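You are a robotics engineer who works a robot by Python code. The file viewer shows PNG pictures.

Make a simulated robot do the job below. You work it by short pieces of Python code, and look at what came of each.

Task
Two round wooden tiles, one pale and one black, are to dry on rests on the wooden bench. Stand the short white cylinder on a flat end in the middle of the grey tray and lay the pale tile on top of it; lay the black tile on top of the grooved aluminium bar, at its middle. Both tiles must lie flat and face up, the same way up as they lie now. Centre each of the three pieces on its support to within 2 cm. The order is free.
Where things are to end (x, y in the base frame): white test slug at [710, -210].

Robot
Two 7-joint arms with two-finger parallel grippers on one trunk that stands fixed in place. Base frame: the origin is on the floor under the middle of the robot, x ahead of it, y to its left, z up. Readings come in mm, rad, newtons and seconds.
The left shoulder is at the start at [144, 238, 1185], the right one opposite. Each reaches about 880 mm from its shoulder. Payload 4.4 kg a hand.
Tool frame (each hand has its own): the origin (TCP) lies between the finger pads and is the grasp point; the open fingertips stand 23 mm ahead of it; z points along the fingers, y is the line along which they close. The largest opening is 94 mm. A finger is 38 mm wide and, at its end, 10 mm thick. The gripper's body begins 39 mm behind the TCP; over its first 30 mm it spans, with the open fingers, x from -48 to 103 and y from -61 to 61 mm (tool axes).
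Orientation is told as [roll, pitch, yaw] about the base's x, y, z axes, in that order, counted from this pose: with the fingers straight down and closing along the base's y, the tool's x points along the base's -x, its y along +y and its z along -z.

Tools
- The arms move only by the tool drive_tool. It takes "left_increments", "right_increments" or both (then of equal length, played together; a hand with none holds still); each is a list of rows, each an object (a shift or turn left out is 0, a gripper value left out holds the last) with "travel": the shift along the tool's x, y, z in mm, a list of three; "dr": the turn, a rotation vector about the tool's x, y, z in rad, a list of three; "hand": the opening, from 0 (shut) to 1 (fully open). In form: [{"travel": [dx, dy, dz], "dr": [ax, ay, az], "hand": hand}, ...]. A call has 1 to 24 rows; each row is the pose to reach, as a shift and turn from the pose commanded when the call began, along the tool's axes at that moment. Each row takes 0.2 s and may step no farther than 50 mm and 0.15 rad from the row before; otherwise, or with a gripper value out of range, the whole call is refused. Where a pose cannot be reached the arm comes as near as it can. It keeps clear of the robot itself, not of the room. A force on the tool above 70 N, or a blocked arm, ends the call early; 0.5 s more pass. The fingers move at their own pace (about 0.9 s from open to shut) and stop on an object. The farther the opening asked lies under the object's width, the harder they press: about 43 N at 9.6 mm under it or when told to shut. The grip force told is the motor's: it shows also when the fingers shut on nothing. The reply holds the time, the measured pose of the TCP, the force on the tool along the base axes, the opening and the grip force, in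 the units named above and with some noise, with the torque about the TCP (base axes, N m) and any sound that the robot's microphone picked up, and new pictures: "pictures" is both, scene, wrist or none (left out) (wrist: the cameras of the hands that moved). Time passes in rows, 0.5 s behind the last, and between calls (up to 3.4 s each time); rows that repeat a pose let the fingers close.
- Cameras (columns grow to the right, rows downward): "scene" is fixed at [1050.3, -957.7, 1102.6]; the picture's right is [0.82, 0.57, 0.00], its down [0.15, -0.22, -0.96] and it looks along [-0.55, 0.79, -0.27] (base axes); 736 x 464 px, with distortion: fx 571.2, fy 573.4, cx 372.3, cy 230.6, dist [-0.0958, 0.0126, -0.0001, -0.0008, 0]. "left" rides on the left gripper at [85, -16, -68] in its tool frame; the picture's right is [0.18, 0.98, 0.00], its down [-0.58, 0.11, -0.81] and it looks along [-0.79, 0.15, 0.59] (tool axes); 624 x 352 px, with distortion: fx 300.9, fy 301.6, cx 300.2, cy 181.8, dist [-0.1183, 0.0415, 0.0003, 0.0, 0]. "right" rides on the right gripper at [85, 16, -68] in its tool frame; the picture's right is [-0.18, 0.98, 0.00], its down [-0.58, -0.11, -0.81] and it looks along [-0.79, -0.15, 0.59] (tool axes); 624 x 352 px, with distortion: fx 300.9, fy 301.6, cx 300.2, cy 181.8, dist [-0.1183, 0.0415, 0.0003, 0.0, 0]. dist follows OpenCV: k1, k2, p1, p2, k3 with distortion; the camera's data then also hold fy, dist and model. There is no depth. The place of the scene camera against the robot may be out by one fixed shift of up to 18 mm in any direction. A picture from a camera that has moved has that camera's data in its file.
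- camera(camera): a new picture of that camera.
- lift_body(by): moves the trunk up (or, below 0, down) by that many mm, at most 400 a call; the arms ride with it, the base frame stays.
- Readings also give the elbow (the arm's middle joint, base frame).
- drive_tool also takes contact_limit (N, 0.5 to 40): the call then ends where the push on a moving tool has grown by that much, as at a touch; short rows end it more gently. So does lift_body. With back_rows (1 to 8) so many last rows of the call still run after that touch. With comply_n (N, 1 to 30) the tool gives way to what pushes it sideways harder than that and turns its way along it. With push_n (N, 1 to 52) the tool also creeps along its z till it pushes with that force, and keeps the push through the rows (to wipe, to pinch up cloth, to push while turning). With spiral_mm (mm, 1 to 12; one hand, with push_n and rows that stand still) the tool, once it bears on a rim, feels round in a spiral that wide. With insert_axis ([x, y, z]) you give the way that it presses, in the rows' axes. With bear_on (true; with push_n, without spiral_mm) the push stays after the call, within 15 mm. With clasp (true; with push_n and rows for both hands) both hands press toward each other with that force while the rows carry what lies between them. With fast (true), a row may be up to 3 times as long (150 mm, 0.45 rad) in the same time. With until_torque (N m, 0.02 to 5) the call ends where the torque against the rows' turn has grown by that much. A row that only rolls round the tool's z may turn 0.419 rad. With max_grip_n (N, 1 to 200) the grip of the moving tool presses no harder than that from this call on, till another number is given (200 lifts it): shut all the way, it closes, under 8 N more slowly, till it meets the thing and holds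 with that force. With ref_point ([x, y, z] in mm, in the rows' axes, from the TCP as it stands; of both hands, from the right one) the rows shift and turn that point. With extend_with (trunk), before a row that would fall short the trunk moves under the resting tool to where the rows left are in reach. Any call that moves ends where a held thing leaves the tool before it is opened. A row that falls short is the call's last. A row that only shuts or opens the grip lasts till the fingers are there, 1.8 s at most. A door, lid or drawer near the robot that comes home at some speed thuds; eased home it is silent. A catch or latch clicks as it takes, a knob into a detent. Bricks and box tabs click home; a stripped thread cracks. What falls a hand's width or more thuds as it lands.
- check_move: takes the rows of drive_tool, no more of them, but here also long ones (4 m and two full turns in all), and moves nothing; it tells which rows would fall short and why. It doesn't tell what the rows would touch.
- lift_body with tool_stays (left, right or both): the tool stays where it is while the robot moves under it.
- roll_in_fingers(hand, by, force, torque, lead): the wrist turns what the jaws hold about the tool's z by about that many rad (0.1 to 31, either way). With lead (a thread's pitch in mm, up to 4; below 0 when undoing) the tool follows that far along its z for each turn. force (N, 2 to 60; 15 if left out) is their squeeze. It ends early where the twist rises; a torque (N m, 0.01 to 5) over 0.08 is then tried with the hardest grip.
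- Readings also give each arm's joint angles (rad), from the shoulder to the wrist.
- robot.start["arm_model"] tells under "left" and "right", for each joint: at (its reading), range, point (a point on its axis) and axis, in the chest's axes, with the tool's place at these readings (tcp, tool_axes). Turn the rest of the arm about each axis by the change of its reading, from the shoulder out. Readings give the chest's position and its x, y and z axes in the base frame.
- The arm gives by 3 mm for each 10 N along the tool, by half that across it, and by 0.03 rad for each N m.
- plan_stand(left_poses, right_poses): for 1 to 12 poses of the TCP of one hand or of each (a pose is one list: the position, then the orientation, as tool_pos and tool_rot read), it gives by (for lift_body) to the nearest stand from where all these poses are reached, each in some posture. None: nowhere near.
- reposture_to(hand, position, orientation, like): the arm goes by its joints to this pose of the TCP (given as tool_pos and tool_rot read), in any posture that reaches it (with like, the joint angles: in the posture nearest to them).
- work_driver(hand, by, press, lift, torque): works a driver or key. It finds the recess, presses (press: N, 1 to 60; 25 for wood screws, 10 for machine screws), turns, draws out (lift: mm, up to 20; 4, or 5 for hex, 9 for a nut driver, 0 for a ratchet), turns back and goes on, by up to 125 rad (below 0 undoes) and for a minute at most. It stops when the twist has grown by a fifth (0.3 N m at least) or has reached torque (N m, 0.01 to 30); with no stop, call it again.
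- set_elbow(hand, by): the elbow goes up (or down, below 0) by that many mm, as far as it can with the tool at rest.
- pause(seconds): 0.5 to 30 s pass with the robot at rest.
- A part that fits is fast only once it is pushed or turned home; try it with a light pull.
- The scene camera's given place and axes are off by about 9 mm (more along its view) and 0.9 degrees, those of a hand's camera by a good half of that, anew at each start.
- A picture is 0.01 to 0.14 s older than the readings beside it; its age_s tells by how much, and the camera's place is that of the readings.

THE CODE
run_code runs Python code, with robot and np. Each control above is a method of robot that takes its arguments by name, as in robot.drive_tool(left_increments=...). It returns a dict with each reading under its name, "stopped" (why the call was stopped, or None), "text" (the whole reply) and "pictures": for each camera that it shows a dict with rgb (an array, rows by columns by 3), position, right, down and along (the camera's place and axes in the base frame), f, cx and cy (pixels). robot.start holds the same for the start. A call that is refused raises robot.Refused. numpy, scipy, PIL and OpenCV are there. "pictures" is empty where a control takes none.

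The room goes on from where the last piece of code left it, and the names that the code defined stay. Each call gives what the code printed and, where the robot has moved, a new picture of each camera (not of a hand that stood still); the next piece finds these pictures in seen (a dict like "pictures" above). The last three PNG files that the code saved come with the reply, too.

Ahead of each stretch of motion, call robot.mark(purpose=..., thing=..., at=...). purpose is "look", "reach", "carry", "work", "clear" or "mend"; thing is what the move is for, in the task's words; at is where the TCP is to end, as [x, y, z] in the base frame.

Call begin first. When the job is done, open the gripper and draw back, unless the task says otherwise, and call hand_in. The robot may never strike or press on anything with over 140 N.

Request:
begin()

```text
The code runs in /workdir/runs/start0.
clock: 0.0
left_tool_pos: [624.5, -9.5, 1042.2]
left_tool_rot: [-0.001, -0.001, 0.0]
left_contact_force: [0.1, 0.7, 0.1]
left_ft_torque: [0.02, 0.0, 0.01]
left_finger_gap: 94.1
left_finger_force: 0.0
left_joint angles: [1.599, 0.599, -1.021, 1.625, -1.705, 1.773, -1.824]
left_elbow: [509.7, 309.8, 1138.0]
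right_tool_pos: [445.4, -452.7, 1043.3]
right_tool_rot: [-0.002, -0.001, -0.002]
right_contact_force: [0.8, 0.0, -0.4]
right_ft_torque: [0.0, 0.0, 0.02]
right_finger_gap: 93.8
right_finger_force: 0.0
right_joint angles: [-0.134, 1.628, 0.456, 2.171, 1.658, -1.583, 0.588]
right_elbow: [142.9, -621.2, 1197.1]
trunk travel left (down, up): [-183.0, 205.0]
chest position: [98.5, 0.3, 1175.7]
chest axes: [[0.9647, -0.0002, -0.2632], [0.0002, 1.0, 0.0], [0.2632, -0.0001, 0.9647]]
at 0 s; pictures: scene, right, left
```

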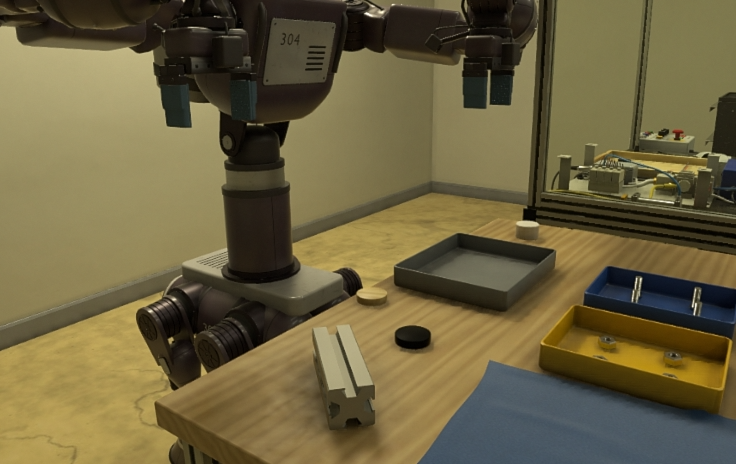

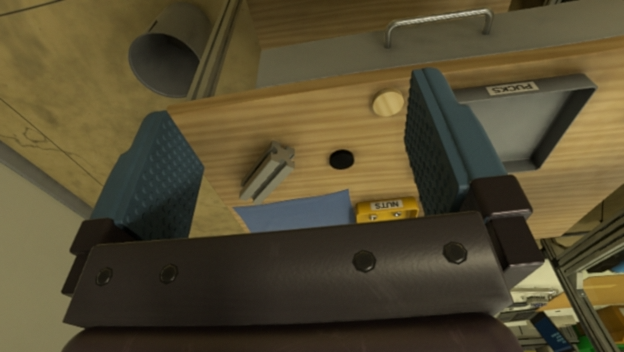

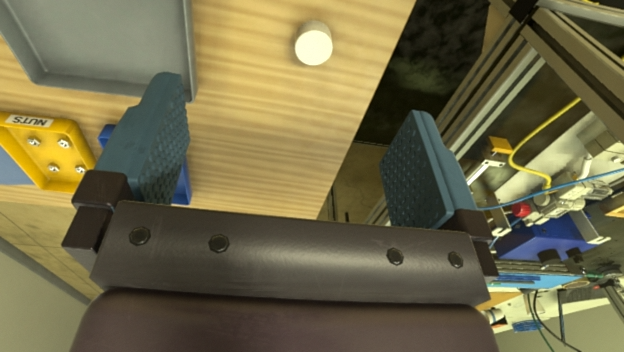

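```python
import cv2, json
from PIL import Image
print(robot.start.keys())
for k,v in robot.start['pictures'].items():
    print(k,{a:(b if a!='rgb' else b.shape) for a,b in v.items()})
    Image.fromarray(v['rgb']).resize((v['rgb'].shape[1]*2,v['rgb'].shape[0]*2),Image.LANCZOS).save(f'start_{k}.png')
print(robot.start['arm_model'])
print(robot.start['text'])
```

```text
dict_keys(['stopped', 'text', 'clock', 'left_tool_pos', 'left_tool_rot', 'left_contact_force', 'left_ft_torque', 'left_finger_gap', 'left_finger_force', 'left_joint angles', 'left_elbow', 'right_tool_pos', 'right_tool_rot', 'right_contact_force', 'right_ft_torque', 'right_finger_gap', 'right_finger_force', 'right_joint angles', 'right_elbow', 'trunk travel left (down, up)', 'chest position', 'chest axes', 'pictures', 'arm_model'])
scene {'position': array([1050.3, -957.7, 1102.6]), 'right': array([0.8217, 0.5699, 0.    ]), 'down': array([ 0.1535, -0.2213, -0.963 ]), 'along': array([-0.5489,  0.7913, -0.2694]), 'f': 571.2, 'cx': 372.3, 'cy': 230.6, 'fy': 573.4, 'dist': array([-0.0958,  0.0126, -0.0001, -0.0008,  0.    ]), 'model': 'radial', 'age_s': 0.04, 'rgb': (464, 736, 3)}
right {'position': array([ 359.6, -437.4, 1110.5]), 'right': array([ 0.185 ,  0.9828, -0.0012]), 'down': array([ 0.5815, -0.1085,  0.8063]), 'along': array([ 0.7922, -0.1499, -0.5915]), 'f': 300.9, 'cx': 300.2, 'cy': 181.8, 'fy': 301.6, 'dist': array([-0.1183,  0.0415,  0.0003,  0.    ,  0.    ]), 'model': 'radial', 'age_s': 0.039, 'rgb': (352, 624, 3)}
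left {'position': array([ 541.1,  -26.2, 1110.5]), 'right': array([-0.1844,  0.9829,  0.0011]), 'down': array([0.5813, 0.1081, 0.8065]), 'along': array([ 0.7926,  0.1494, -0.5912]), 'f': 300.9, 'cx': 300.2, 'cy': 181.8, 'fy': 301.6, 'dist': array([-0.1183,  0.0415,  0.0003,  0.    ,  0.    ]), 'model': 'radial', 'age_s': 0.02, 'rgb': (352, 624, 3)}
{'left': {'at': [1.59942, 0.599, -1.02032, 1.62508, -1.70536, 1.77378, -1.82439], 'range': [[-1.15192, 2.96706], [-0.40143, 2.56563], [-2.56563, 2.56563], [0.03491, 2.51327], [-2.86234, 2.86234], [-2.00713, 2.00713], [-3.00197, 3.00197]], 'point': [[20.0, 170.8, 0.0], [41.8, 238.1, 21.5], [149.1, 268.8, 34.2], [407.0, 310.9, 72.3], [457.9, 213.0, 105.0], [501.1, -9.8, 165.9], [515.6, -9.8, 112.8]], 'axis': [[0.0, -0.9553, -0.2955], [-0.0287, -0.2954, 0.9549], [-0.9552, -0.2734, -0.1133], [0.1785, -0.227, -0.9574], [-0.1838, 0.9482, -0.2591], [0.934, 0.2506, 0.2548], [-0.2632, -0.0001, 0.9648]], 'slides': [False, False, False, False, False, False, False], 'tcp': [543.7, -9.8, 9.6], 'tool_axes': [[-0.9648, 0.0002, -0.2632], [0.0002, 1.0, 0.0001], [0.2632, 0.0001, -0.9648]]}, 'right': {'at': [-0.13526, 1.62769, 0.45553, 2.17154, 1.65806, -1.58301, 0.58887], 'range': [[-1.15192, 2.96706], [-0.40143, 2.56563], [-2.56563, 2.56563], [0.03491, 2.51327], [-2.86234, 2.86234], [-2.00713, 2.00713], [-3.00197, 3.00197]], 'point': [[20.0, -170.8, 0.0], [17.1, -244.7, 0.2], [13.4, -356.8, 6.8], [34.9, -618.6, 32.4], [139.5, -583.7, 65.2], [327.5, -453.5, 119.3], [342.0, -453.5, 66.3]], 'axis': [[0.0, -0.9553, 0.2955], [-0.9909, 0.0398, 0.1288], [-0.0324, -0.9977, 0.059], [-0.3184, 0.0662, 0.9457], [0.7999, 0.5541, 0.2305], [0.5345, -0.8324, 0.1462], [0.263, -0.0005, -0.9648]], 'slides': [False, False, False, False, False, False, False], 'tcp':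 [370.1, -453.5, -37.0], 'tool_axes': [[-0.9648, 0.0016, -0.263], [0.0016, 1.0, -0.0001], [0.263, -0.0005, -0.9648]]}}
clock: 0.0
left_tool_pos: [624.5, -9.5, 1042.2]
left_tool_rot: [-0.001, -0.001, 0.0]
left_contact_force: [0.1, 0.7, 0.1]
left_ft_torque: [0.02, 0.0, 0.01]
left_finger_gap: 94.1
left_finger_force: 0.0
left_joint angles: [1.599, 0.599, -1.021, 1.625, -1.705, 1.773, -1.824]
left_elbow: [509.7, 309.8, 1138.0]
right_tool_pos: [445.4, -452.7, 1043.3]
right_tool_rot: [-0.002, -0.001, -0.002]
right_contact_force: [0.8, 0.0, -0.4]
right_ft_torque: [0.0, 0.0, 0.02]
right_finger_gap: 93.8
right_finger_force: 0.0
right_joint angles: [-0.134, 1.628, 0.456, 2.171, 1.658, -1.583, 0.588]
right_elbow: [142.9, -621.2, 1197.1]
trunk travel left (down, up): [-183.0, 205.0]
chest position: [98.5, 0.3, 1175.7]
chest axes: [[0.9647, -0.0002, -0.2632], [0.0002, 1.0, 0.0], [0.2632, -0.0001, 0.9647]]
at 0 s; pictures: start_scene.png, start_right.png, start_left.png
```

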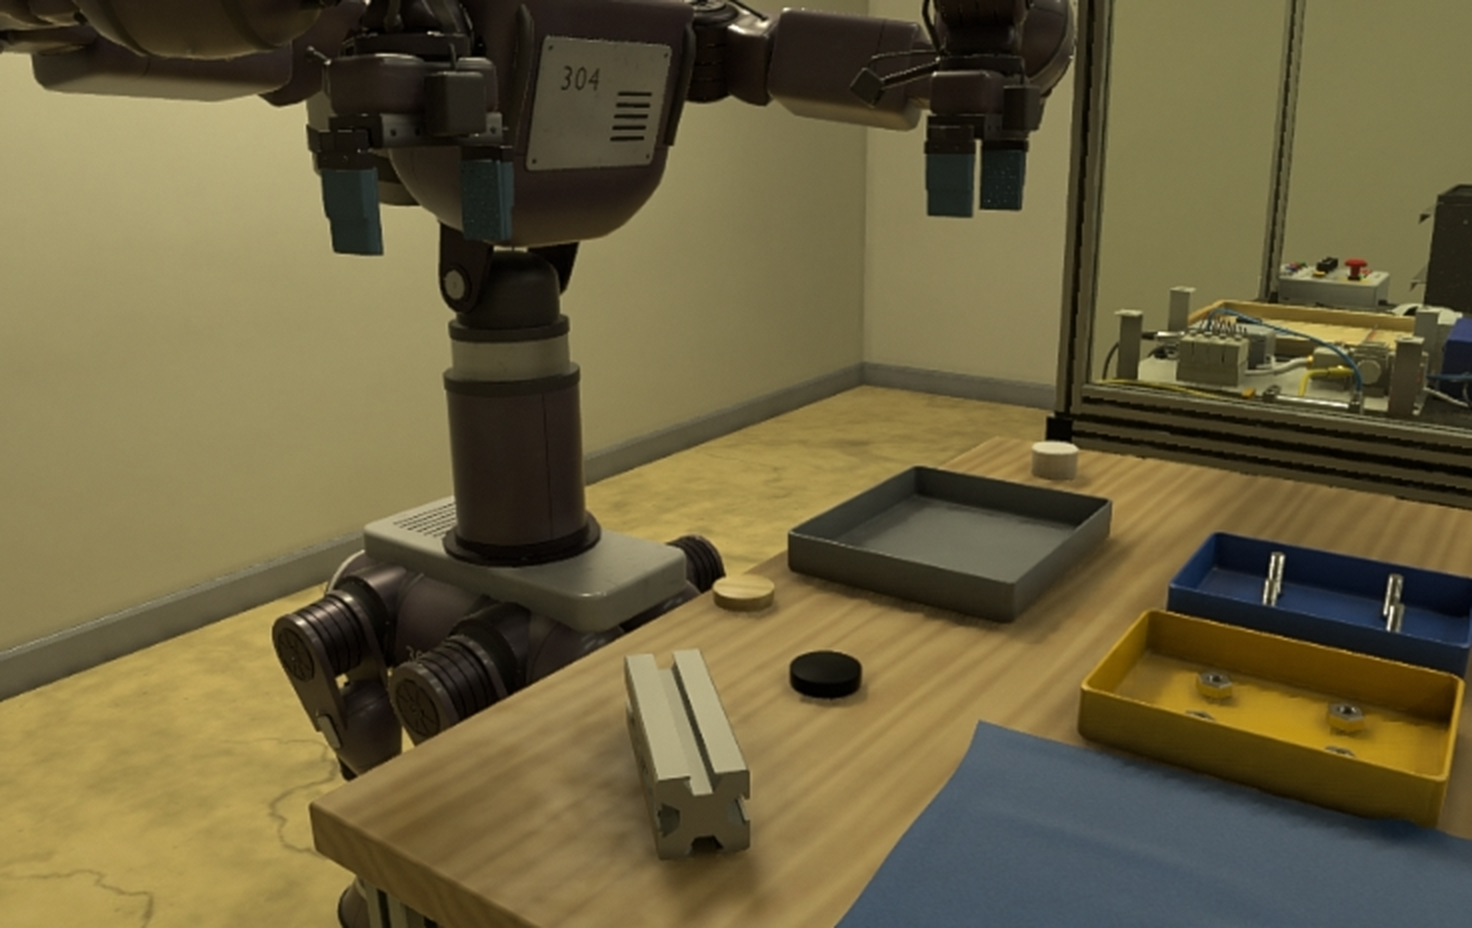

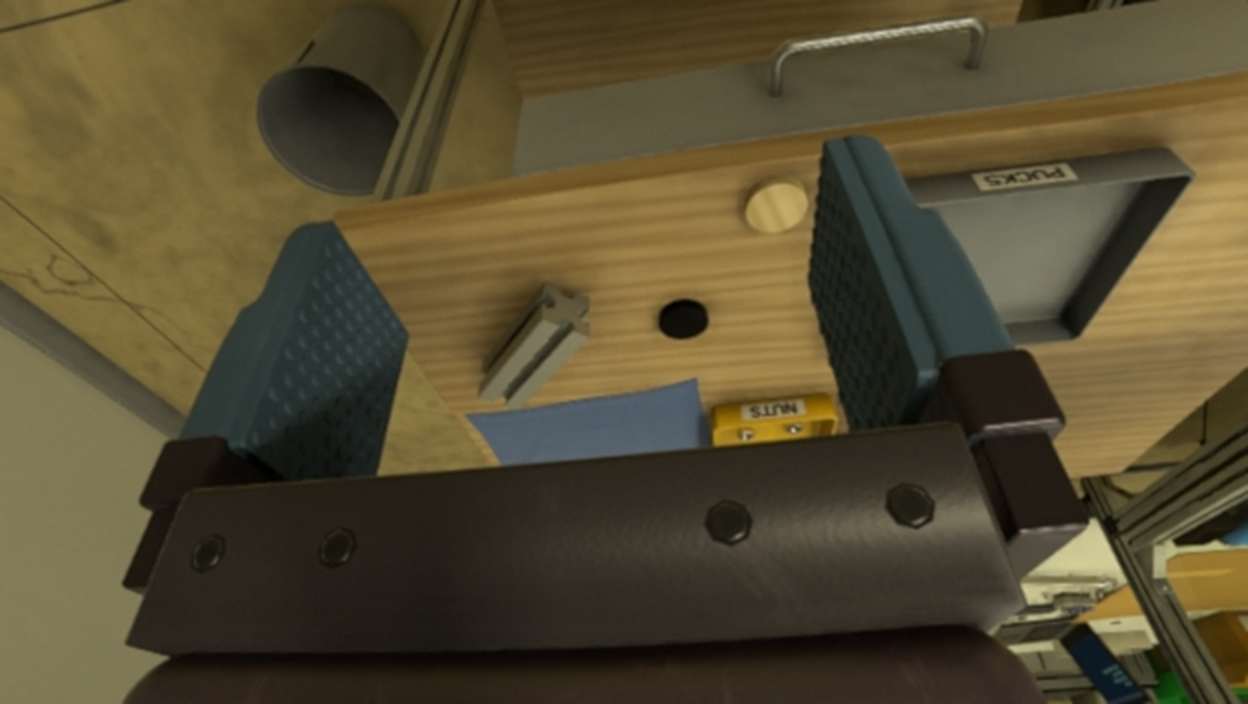

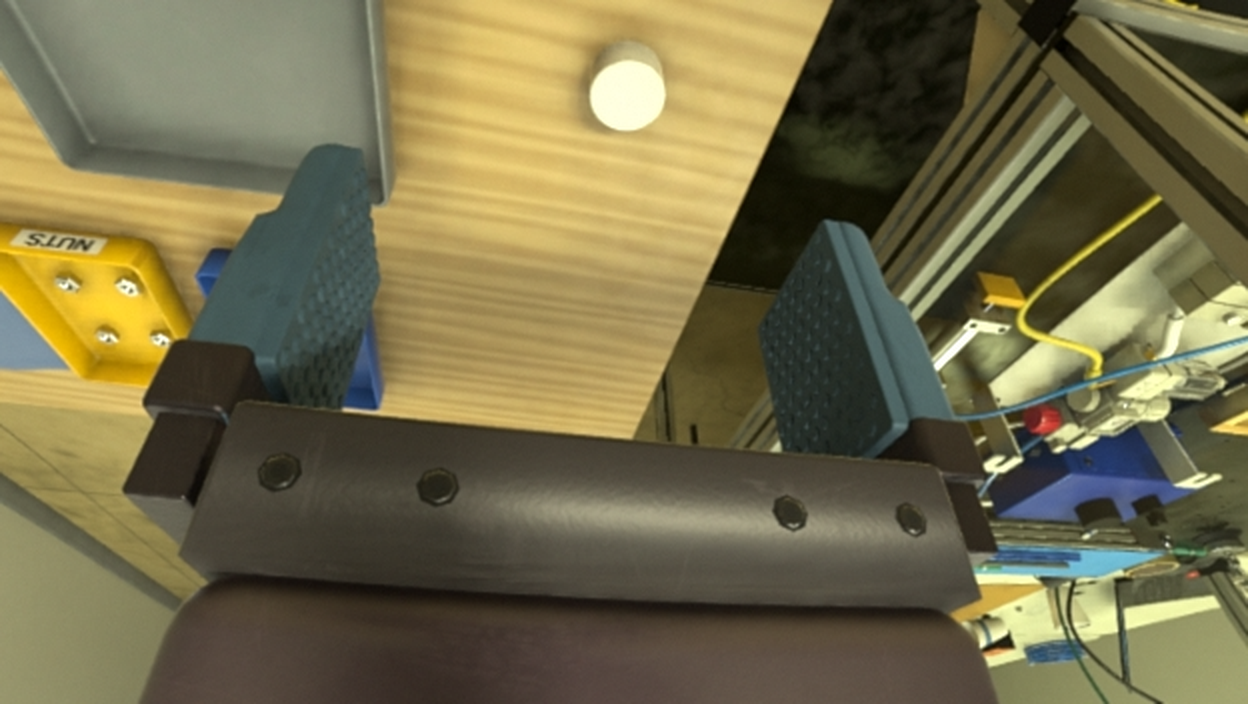

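```python
P0=robot.start['pictures']
def K(p): return np.array([[p['f'],0,p['cx']],[0,p.get('fy',p['f']),p['cy']],[0,0,1.]])
def ray(p,uv):
    n=cv2.undistortPointsIter(np.array([[uv]],float),K(p),np.array(p['dist'],float),None,None,(3,100,1e-9))[0,0]
    d=n[0]*np.array(p['right'])+n[1]*np.array(p['down'])+np.array(p['along'])
    return np.array(p['position'],float),d/np.linalg.norm(d)
def onz(p,uv,z):
    o,d=ray(p,uv); return o+d*(z-o[2])/d[2]
def proj(p,X):
    X=np.atleast_2d(X).astype(float)
    R=np.array([p['right'],p['down'],p['along']])
    c=(X-p['position'])@R.T
    uv,_=cv2.projectPoints(c,np.zeros(3),np.zeros(3),K(p),np.array(p['dist'],float))
    return uv[:,0]
def tri(*obs):
    A=np.zeros((3,3));b=np.zeros(3);rs=[]
    for p,uv in obs:
        o,d=ray(p,uv);M=np.eye(3)-np.outer(d,d);A+=M;b+=M@o;rs.append((o,M))
    X=np.linalg.solve(A,b)
    return X,[round(float(np.linalg.norm(M@(X-o))),1) for o,M in rs]
def crop(p,box,s,name=None,pts=None,grid=10):
    x0,y0,x1,y1=box
    im=cv2.resize(p['rgb'][y0:y1,x0:x1],None,fx=s,fy=s,interpolation=cv2.INTER_CUBIC).copy()
    if grid:
        for x in range((x0//grid+1)*grid,x1,grid):
            X=int((x-x0+.5)*s); cv2.line(im,(X,0),(X,8),(255,255,0),1); cv2.putText(im,str(x),(X-12,20),0,0.35,(255,255,0),1)
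        for y in range((y0//grid+1)*grid,y1,grid):
            Y=int((y-y0+.5)*s); cv2.line(im,(0,Y),(8,Y),(255,255,0),1); cv2.putText(im,str(y),(10,Y+4),0,0.35,(255,255,0),1)
    if pts is not None:
        for u,v in pts:
            cv2.circle(im,(int(round((u-x0+.5)*s)),int(round((v-y0+.5)*s))),1,(255,0,0),-1)
    if name: Image.fromarray(im).save(name)
    return im
crop(P0['scene'],(295,275,445,440),7,'a.png')
crop(P0['scene'],(385,210,565,320),7,'b.png')
crop(P0['right'],(230,80,420,215),7,'c.png')
S,R_,L=P0['scene'],P0['right'],P0['left']
print('cyl',tri((S,(527.2,223)),(L,(313.7,47.5))))
print('pale',tri((S,(371.5,293)),(R_,(388,104))))
print('black',tri((S,(412.5,332.5)),(R_,(341.5,160))))
```

```text
cyl (array([703.70679084,  21.31727186, 831.62131466]), [11.2, 11.2])
pale (array([ 630.86443327, -366.47936116,  806.3795965 ]), [8.4, 8.4])
black (array([ 736.85862604, -435.11893425,  803.21638887]), [8.8, 8.8])
at 0 s; pictures: a.png, b.png, c.png
```

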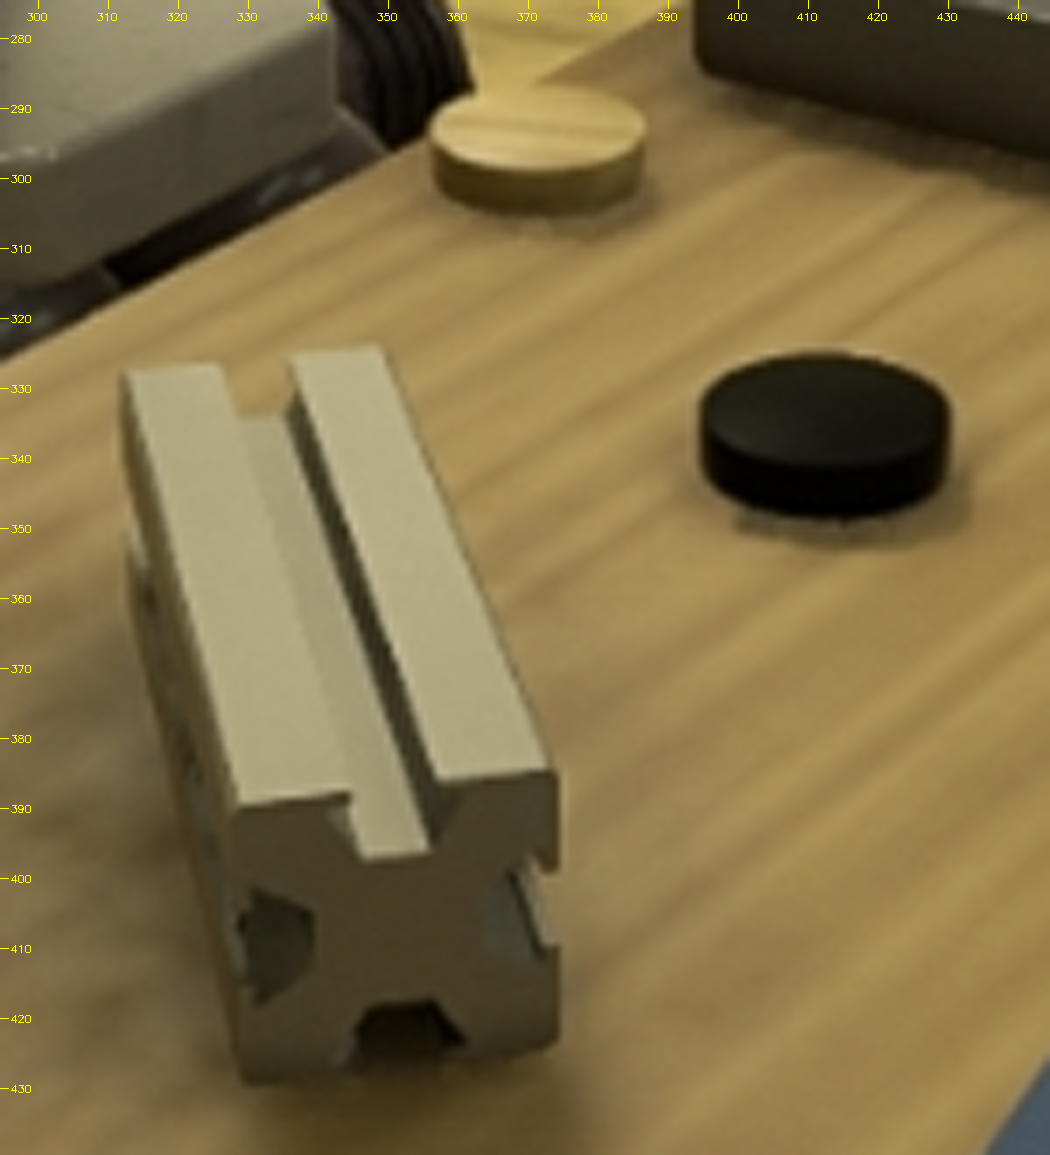

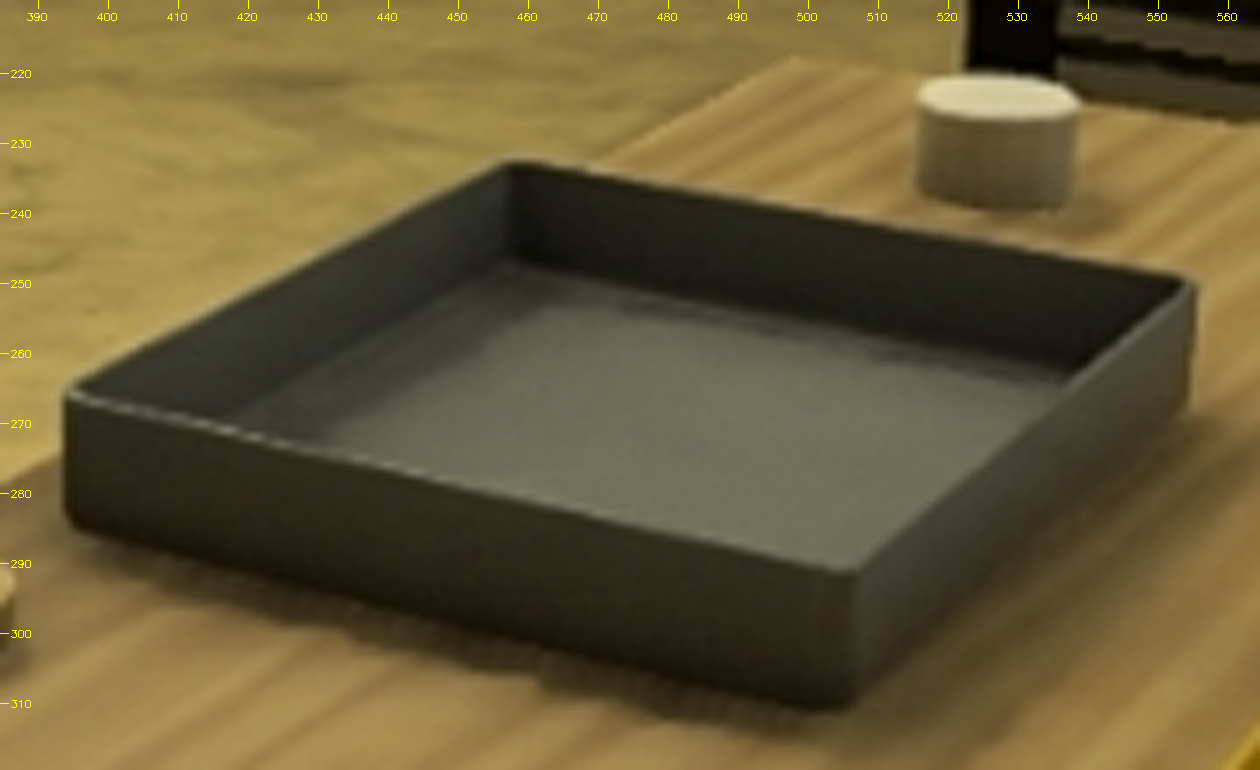

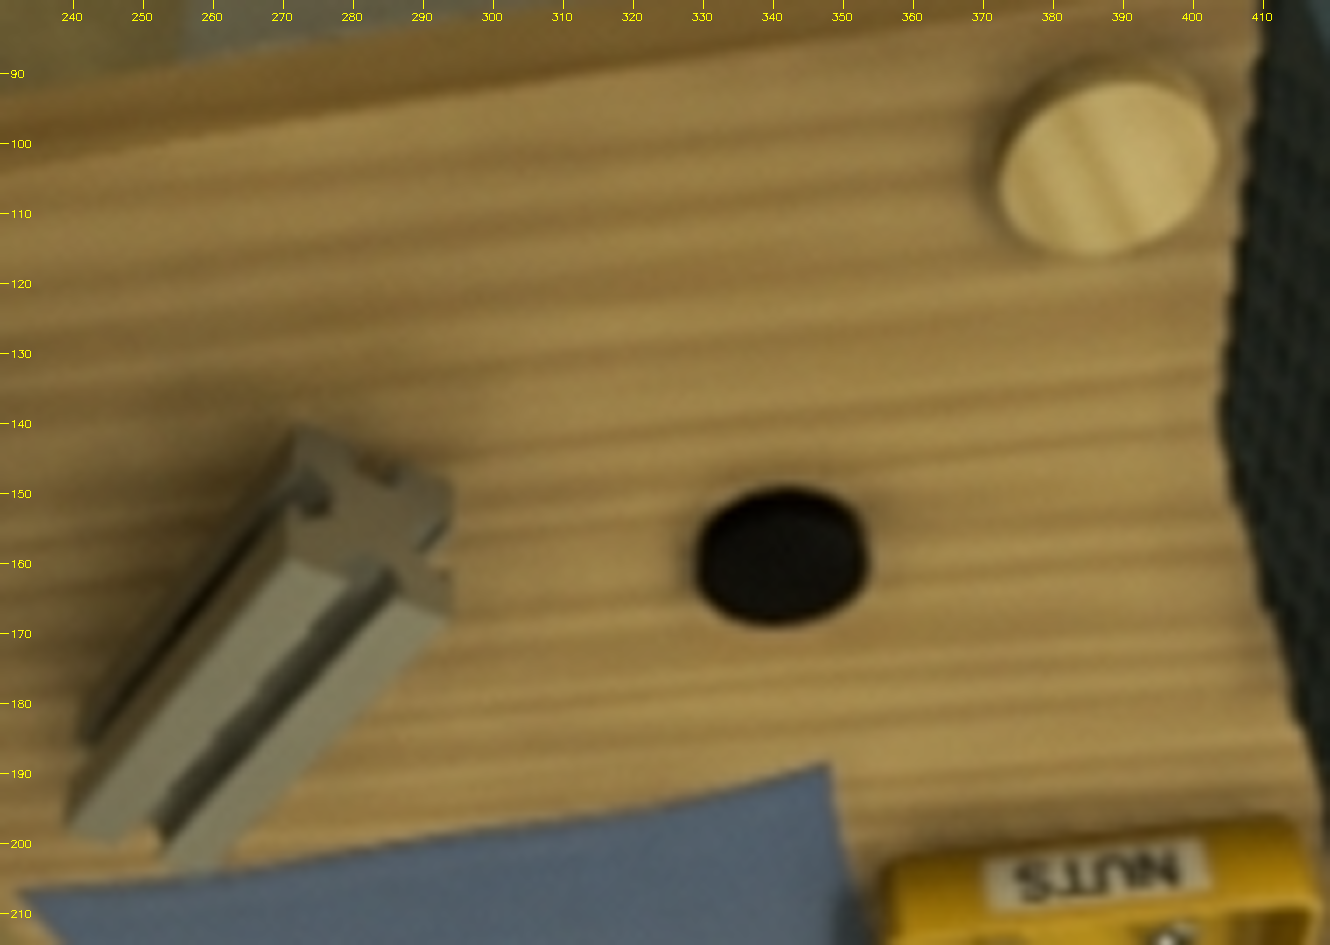

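```python
from scipy.spatial.transform import Rotation as Rot
R0=np.diag([-1.,1,-1])
def toolR(rot): return Rot.from_euler('xyz',rot).as_matrix()@R0
def fing(st,h):
    p=np.array(st[h+'_tool_pos']);R=toolR(st[h+'_tool_rot']);g=st[h+'_finger_gap']/2
    return np.array([p+R@np.array([x,s*(g+t),23]) for s in(-1,1) for x in (-19,19) for t in (0,10)])
fr=fing(robot.start,'right');fl=fing(robot.start,'left')
print(np.c_[fr,proj(S,fr)].round(1));print(np.c_[fl,proj(S,fl)].round(1))
a=crop(S,(150,70,270,140),9,None,proj(S,fr)); b=crop(S,(430,55,550,125),9,None,proj(S,fl))
Image.fromarray(np.vstack([a,b])).save('a.png')
a=crop(R_,(120,55,480,200),4,None,proj(R_,fr),20); b=crop(L,(110,55,470,200),4,None,proj(L,fl),20)
Image.fromarray(np.vstack([a,b])).save('b.png')
a=crop(L,(0,0,350,210),4,None,None,20); b=crop(R_,(274,60,624,240),4,None,None,20)
Image.fromarray(np.vstack([a,b])).save('c.png')
```

```text
[[ 464.3 -499.7 1020.4  195.9  140.5]
 [ 464.3 -509.7 1020.4  189.4  141.3]
 [ 426.3 -499.6 1020.4  177.1  138.8]
 [ 426.3 -509.6 1020.4  170.7  139.6]
 [ 464.5 -405.9 1020.2  251.   133.7]
 [ 464.5 -395.9 1020.2  256.2  133.1]
 [ 426.5 -405.8 1020.2  232.2  132.3]
 [ 426.5 -395.8 1020.2  237.6  131.7]]
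[[ 643.5  -56.6 1019.3  478.3  122.7]
 [ 643.5  -66.6 1019.3  475.8  123.1]
 [ 605.5  -56.6 1019.2  458.1  121.5]
 [ 605.5  -66.6 1019.2  455.5  121.9]
 [ 643.5   37.5 1019.2  499.9  119.3]
 [ 643.5   47.5 1019.2  502.   119. ]
 [ 605.5   37.5 1019.1  480.7  118.2]
 [ 605.5   47.5 1019.1  483.   117.9]]
at 0 s; pictures: a.png, b.png, c.png
```

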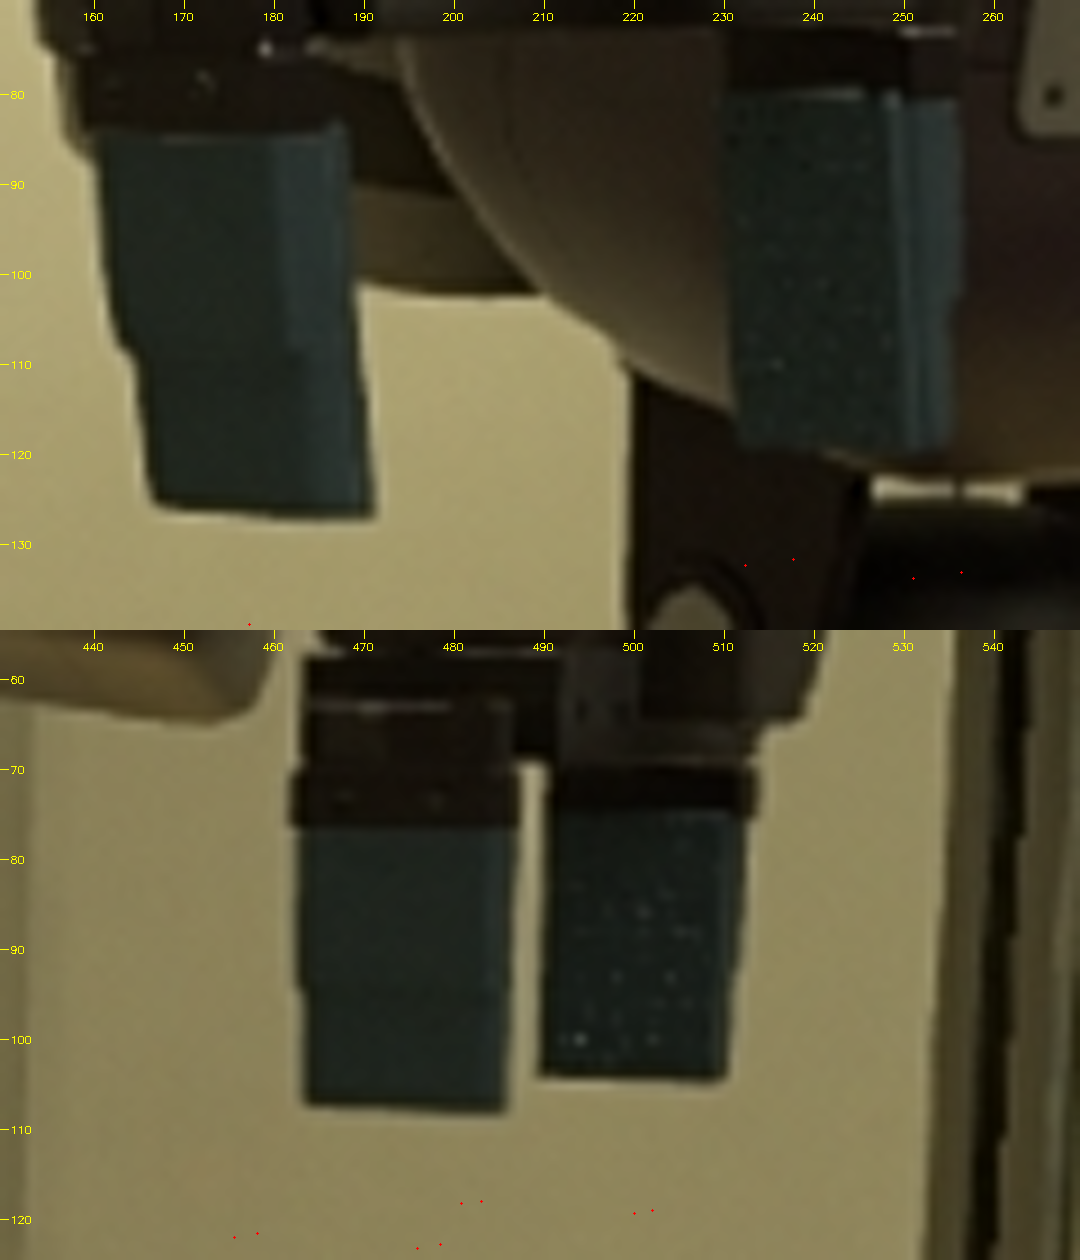

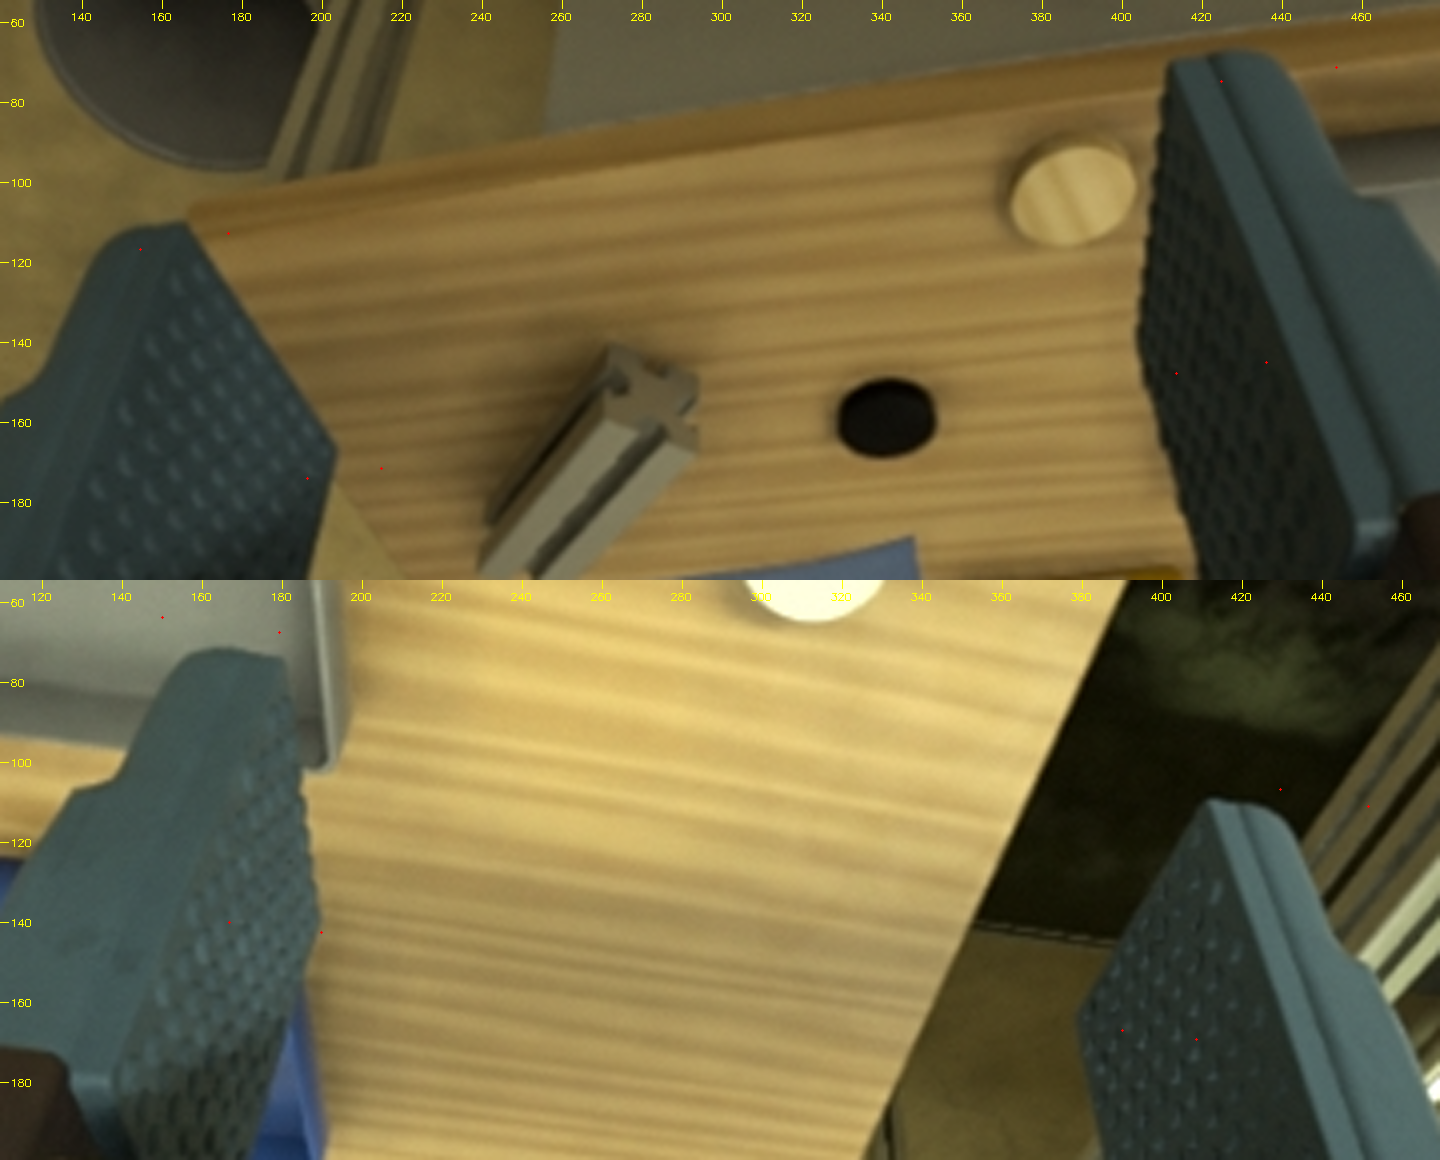

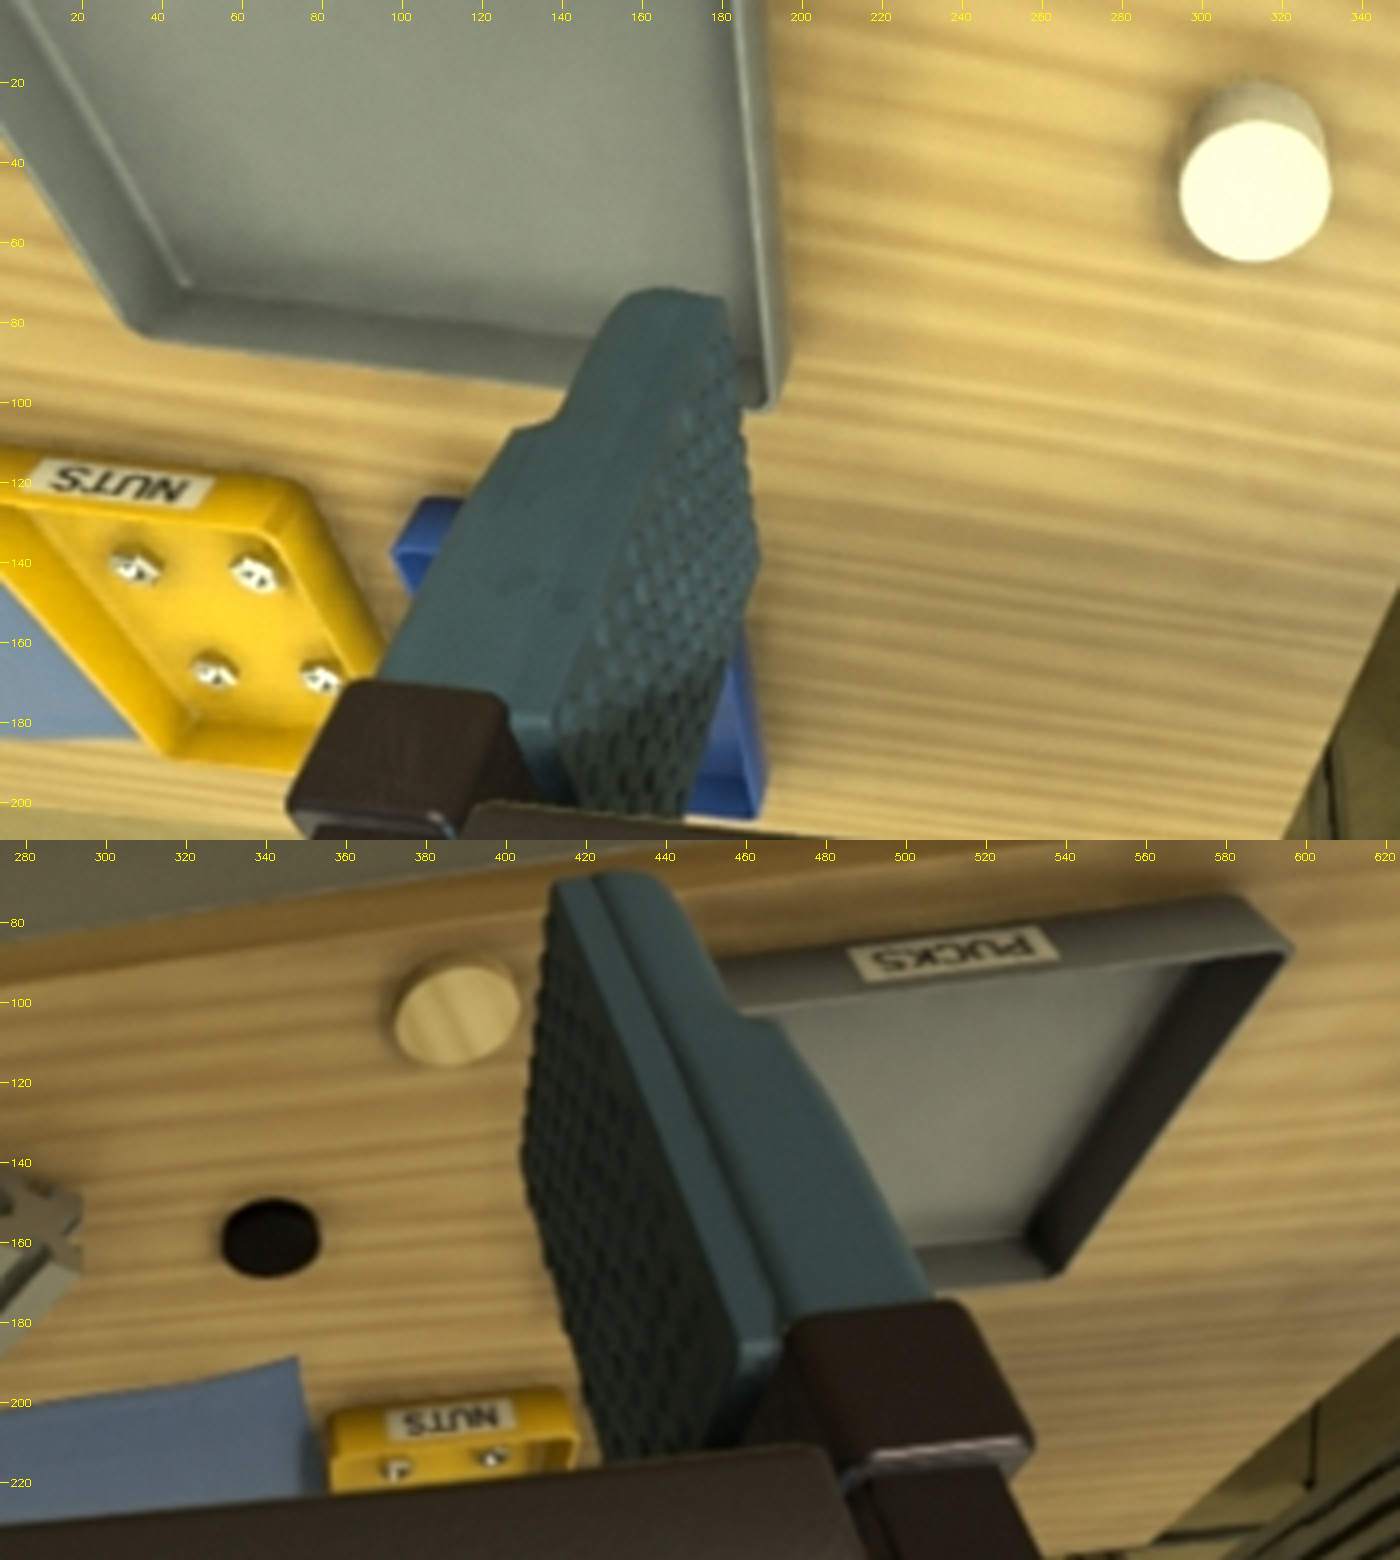

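```python
from scipy.optimize import least_squares
np.set_printoptions(suppress=True,precision=2,linewidth=160)
st0=robot.start
views={'S':('scene',S,None),'R0':('right',R_,st0),'L0':('left',L,st0)}
def corr(p,c):
    # correction in camera's own axes
    Rm=np.array([p['right'],p['down'],p['along']]).T
    q=dict(p); q['position']=np.array(p['position'])+Rm@c[:3]
    Rn=Rm@Rot.from_rotvec(c[3:6]).as_matrix()
    q['right'],q['down'],q['along']=Rn.T
    return q
obs=[ # name, view, uv, sigma
('b1','S',(312.3,327.3),.7),('b2','S',(348.5,323.7),.7),('b3','S',(328.7,389.6),.7),('b4','S',(373.8,384.2),.7),
('b1','R0',(270.5,159.5),.8),('b2','R0',(293.7,167.8),.8),('b3','R0',(239,198),.8),('b4','R0',(258,205.5),1.5),
('t1','S',(393,265.5),1.2),('t2','S',(457.5,232),1.2),('t3','S',(556.5,249.5),1.2),('t4','S',(507,291.5),1.2),
('t2','R0',(597.5,86),1.2),('t3','R0',(538.5,168.5),1.2),('t4','L0',(33,83.5),1.2),('t3','L0',(193,102.5),1.2),
('cloth','S',(490,360.5),1),('cloth','R0',(348,188.5),1),
('cyl','S',(527.2,223.3),.6),('cyl','L0',(313.3,47),.6),
('pale','S',(371.5,292.7),.6),('pale','R0',(388,103.7),.6),
('black','S',(412.5,333),.6),('black','R0',(341.3,161),1),
('n1','S',(607,341),1),('n1','R0',(396.5,214),1),('n1','L0',(63,143),1),
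]
fobs=[ # view, hand, state, s, x, t, uv, sigma
('R0','right',st0,-1,1,0,(166,109.5),1.5),('R0','right',st0,-1,-1,0,(204,167),1.5),('R0','right',st0,1,1,0,(411.5,69.5),1.5),('R0','right',st0,1,-1,0,(403.5,140),2),
('L0','left',st0,-1,1,0,(180.5,73.5),1.5),('L0','left',st0,-1,-1,0,(190,139),2),('L0','left',st0,1,1,0,(412,109),1.5),('L0','left',st0,1,-1,0,(379,164),1.5),
('S','right',st0,-1,-1,0,(191.3,127.2),.8),('S','right',st0,-1,1,1,(166.3,126),.8),('S','right',st0,1,1,0,(231.7,119),.8),('S','right',st0,1,-1,1,(255.3,119.5),.8),
('S','left',st0,-1,-1,0,(485.8,108.2),.8),('S','left',st0,-1,1,1,(463.3,107.3),.8),('S','left',st0,1,1,0,(489.3,104.2),.8),('S','left',st0,1,-1,1,(510.5,104.7),.8)]
sobs=[('R0','right',i,(u/2-.25,v/2-.25)) for i,(u,v) in enumerate([(208,552),(337,546),(728,522),(910,505)])]+[('L0','left',i,(u/2-.25,v/2-.25)) for i,(u,v) in enumerate([(279,471),(437,486),(790,512),(911,519)])]
extra=[]
def BA(verbose=True):
    names=sorted({o[0] for o in obs})
    x0=[0]*18+[19,23,0,10]+[25,-45,50,28]
    for n in names:
        o=[o for o in obs if o[0]==n][-1]
        x0+=list(onz(views[o[1]][1],o[2],820))
    def unpack(x):
        C={'scene':x[0:6],'right':x[6:12],'left':x[12:18]}
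        return C,x[18:22],x[22:26],{n:x[26+3*i:29+3*i] for i,n in enumerate(names)}
    def res(x):
        C,fg,sc,X=unpack(x); V={k:corr(v[1],C[v[0]]) for k,v in views.items()}
        r=[]
        for n,v,uv,s in obs: r+=list((proj(V[v],X[n])[0]-uv)/s)
        for v,h,st,s,xx,t,uv,sg in fobs:
            P=np.array(st[h+'_tool_pos'])+toolR(st[h+'_tool_rot'])@np.array([xx*fg[0],s*(st[h+'_finger_gap']/2+fg[2]+t*fg[3]),fg[1]])
            r+=list((proj(V[v],P)[0]-uv)/sg)
        for v,h,i,uv in sobs:
            P=np.array(st0[h+'_tool_pos'])+toolR(st0[h+'_tool_rot'])@np.array([sc[0],[-sc[2],-sc[3],sc[3],sc[2]][i],sc[1]])
            r+=list((proj(V[v],P)[0]-uv)/1.5)
        r+=list(C['scene'][:3]/12)+list(C['scene'][3:]/0.014)
        for h in('right','left'): r+=list(C[h][:3]/4)+list(C[h][3:]/0.008)
        r+=list((fg-[19,23,0,10])/0.7)
        for grp in (['b1','b2','b3','b4'],['t1','t2','t3','t4']):
            zs=np.array([X[g][2] for g in grp]); r+=list((zs-zs.mean())/0.3)
        r+=list((X['b1']+X['b4']-X['b2']-X['b3'])[:2]/.5)+list((X['t1']+X['t3']-X['t2']-X['t4'])[:2]/1.)
        for f in extra: r+=list(np.atleast_1d(f(X)))
        return np.array(r)
    s=least_squares(res,np.array(x0,float),x_scale='jac')
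    C,fg,sc,X=unpack(s.x)
    sd=np.sqrt(np.diag(np.linalg.pinv(s.jac.T@s.jac)));_,_,_,SD=unpack(sd)
    if verbose:
        print('cost',s.cost,len(s.fun),len(s.x))
        for k in C: print(k,C[k][:3],np.degrees(C[k][3:]))
        print(fg,sc)
        for n in names: print(n,X[n],SD[n])
        print([(o[0],o[1],s.fun[2*i:2*i+2].round(1)) for i,o in enumerate(obs) if abs(s.fun[2*i:2*i+2]).max()>1.5])
    return C,X
C,X=BA()
print('tray',(X['t1']+X['t2']+X['t3']+X['t4'])/4,'bar',(X['b1']+X['b2']+X['b3']+X['b4'])/4,np.linalg.norm(X['b1']-X['b2']),np.linalg.norm(X['b1']-X['b3']))
```

```text
cost 11.262993464137745 136 65
scene [ 3.85  2.67 29.44] [-0.87 -0.72  0.23]
right [4.33 1.73 0.51] [-0.11  0.15  0.19]
left [ 3.31  1.45 -8.76] [-0.08  0.04 -0.16]
[18.25 23.19  0.02 10.07] [ 26.22 -46.5   38.5   21.13]
b1 [ 677.14 -534.98  831.44] [2.01 1.32 1.61]
b2 [ 702.9  -506.84  831.41] [1.98 1.37 1.62]
b3 [ 765.91 -615.73  831.41] [2.6  1.56 1.65]
b4 [ 791.77 -587.59  831.45] [2.58 1.68 1.65]
black [ 737.4  -435.62  800.97] [1.94 1.72 1.77]
cloth [ 829.36 -429.61  792.31] [2.26 2.14 2.14]
cyl [697.71  20.92 815.19] [1.23 1.15 1.53]
n1 [ 925.89 -335.65  801.85] [2.07 2.14 2.08]
pale [ 631.57 -366.08  800.77] [1.39 1.14 1.42]
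t1 [ 628.56 -309.91  820.39] [2.12 2.52 1.47]
t2 [ 627.53 -114.23  820.39] [1.55 1.92 1.46]
t3 [ 793.61 -111.57  820.34] [1.61 1.72 1.46]
t4 [ 794.75 -307.28  820.36] [1.99 2.25 1.46]
[]
tray [ 711.11 -210.75  820.37] bar [ 734.43 -561.28  831.42] 38.150130561402534 120.0117692114905
at 0 s; pictures: none, as the robot has not moved
```

```python
Sc,Rc,Lc=corr(S,C['scene']),corr(R_,C['right']),corr(L,C['left'])
def circ(c,r,z,n=40): 
    a=np.linspace(0,2*np.pi,n,endpoint=False);return np.c_[c[0]+r*np.cos(a),c[1]+r*np.sin(a),np.full(n,z)]
for n,p,a,b in [('cyl',Sc,(515.5,223.5),(539,223.5)),('cyl',Lc,(294.5,47),(332.2,47)),('pale',Sc,(356,293),(387,293)),('black',Sc,(394.5,333.5),(430.5,333.5))]:
    print(n,np.linalg.norm(onz(p,a,X[n][2])-onz(p,b,X[n][2])))
ims=[]
for n,r,box in [('cyl',19,(505,210,550,245)),('pale',19,(349,278,394,313)),('black',19,(390,319,435,354))]:
    ims.append(crop(Sc,box,10,None,proj(Sc,np.vstack([circ(X[n],r,X[n][2]),circ(X[n],r,791)]))))
im2=[crop(Lc,(276,12,351,72),6,None,proj(Lc,np.vstack([circ(X['cyl'],19,X['cyl'][2]),circ(X['cyl'],19,791)])))]
for n,box in [('pale',(366,84,411,120)),('black',(319,141,364,177))]:
    im2.append(crop(Rc,box,10,None,proj(Rc,np.vstack([circ(X[n],19,X[n][2]),circ(X[n],19,791)]))))
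Image.fromarray(np.vstack([np.hstack(ims),np.hstack(im2)])).save('a.png')
for z in (788,790,792,794): print(z,proj(Sc,[*X['b3'][:2],z]),proj(Sc,[*X['b4'][:2],z]),proj(Rc,[*X['b1'][:2],z]))
print(robot.plan_stand(left_poses=[[698,21,818,0,0,0],[710,-210,820,0,0,0]],right_poses=[[631,-366,815,0,0,0],[737,-436,815,0,0,0],[734,-561,855,0,0,0],[710,-210,842,0,0,0]])['text'])
```

```text
cyl 42.27084638490229
cyl 40.354072733318674
pale 40.768638592943134
black 40.28477332407778
788 [[330.51 433.4 ]] [[373.94 427.6 ]] [[272.27 137.47]]
790 [[330.44 431.45]] [[373.92 425.66]] [[272.2  138.41]]
792 [[330.36 429.49]] [[373.91 423.72]] [[272.13 139.37]]
794 [[330.29 427.52]] [[373.9  421.77]] [[272.06 140.32]]
by: -100.0
at 0 s; pictures: scene, a.png
```

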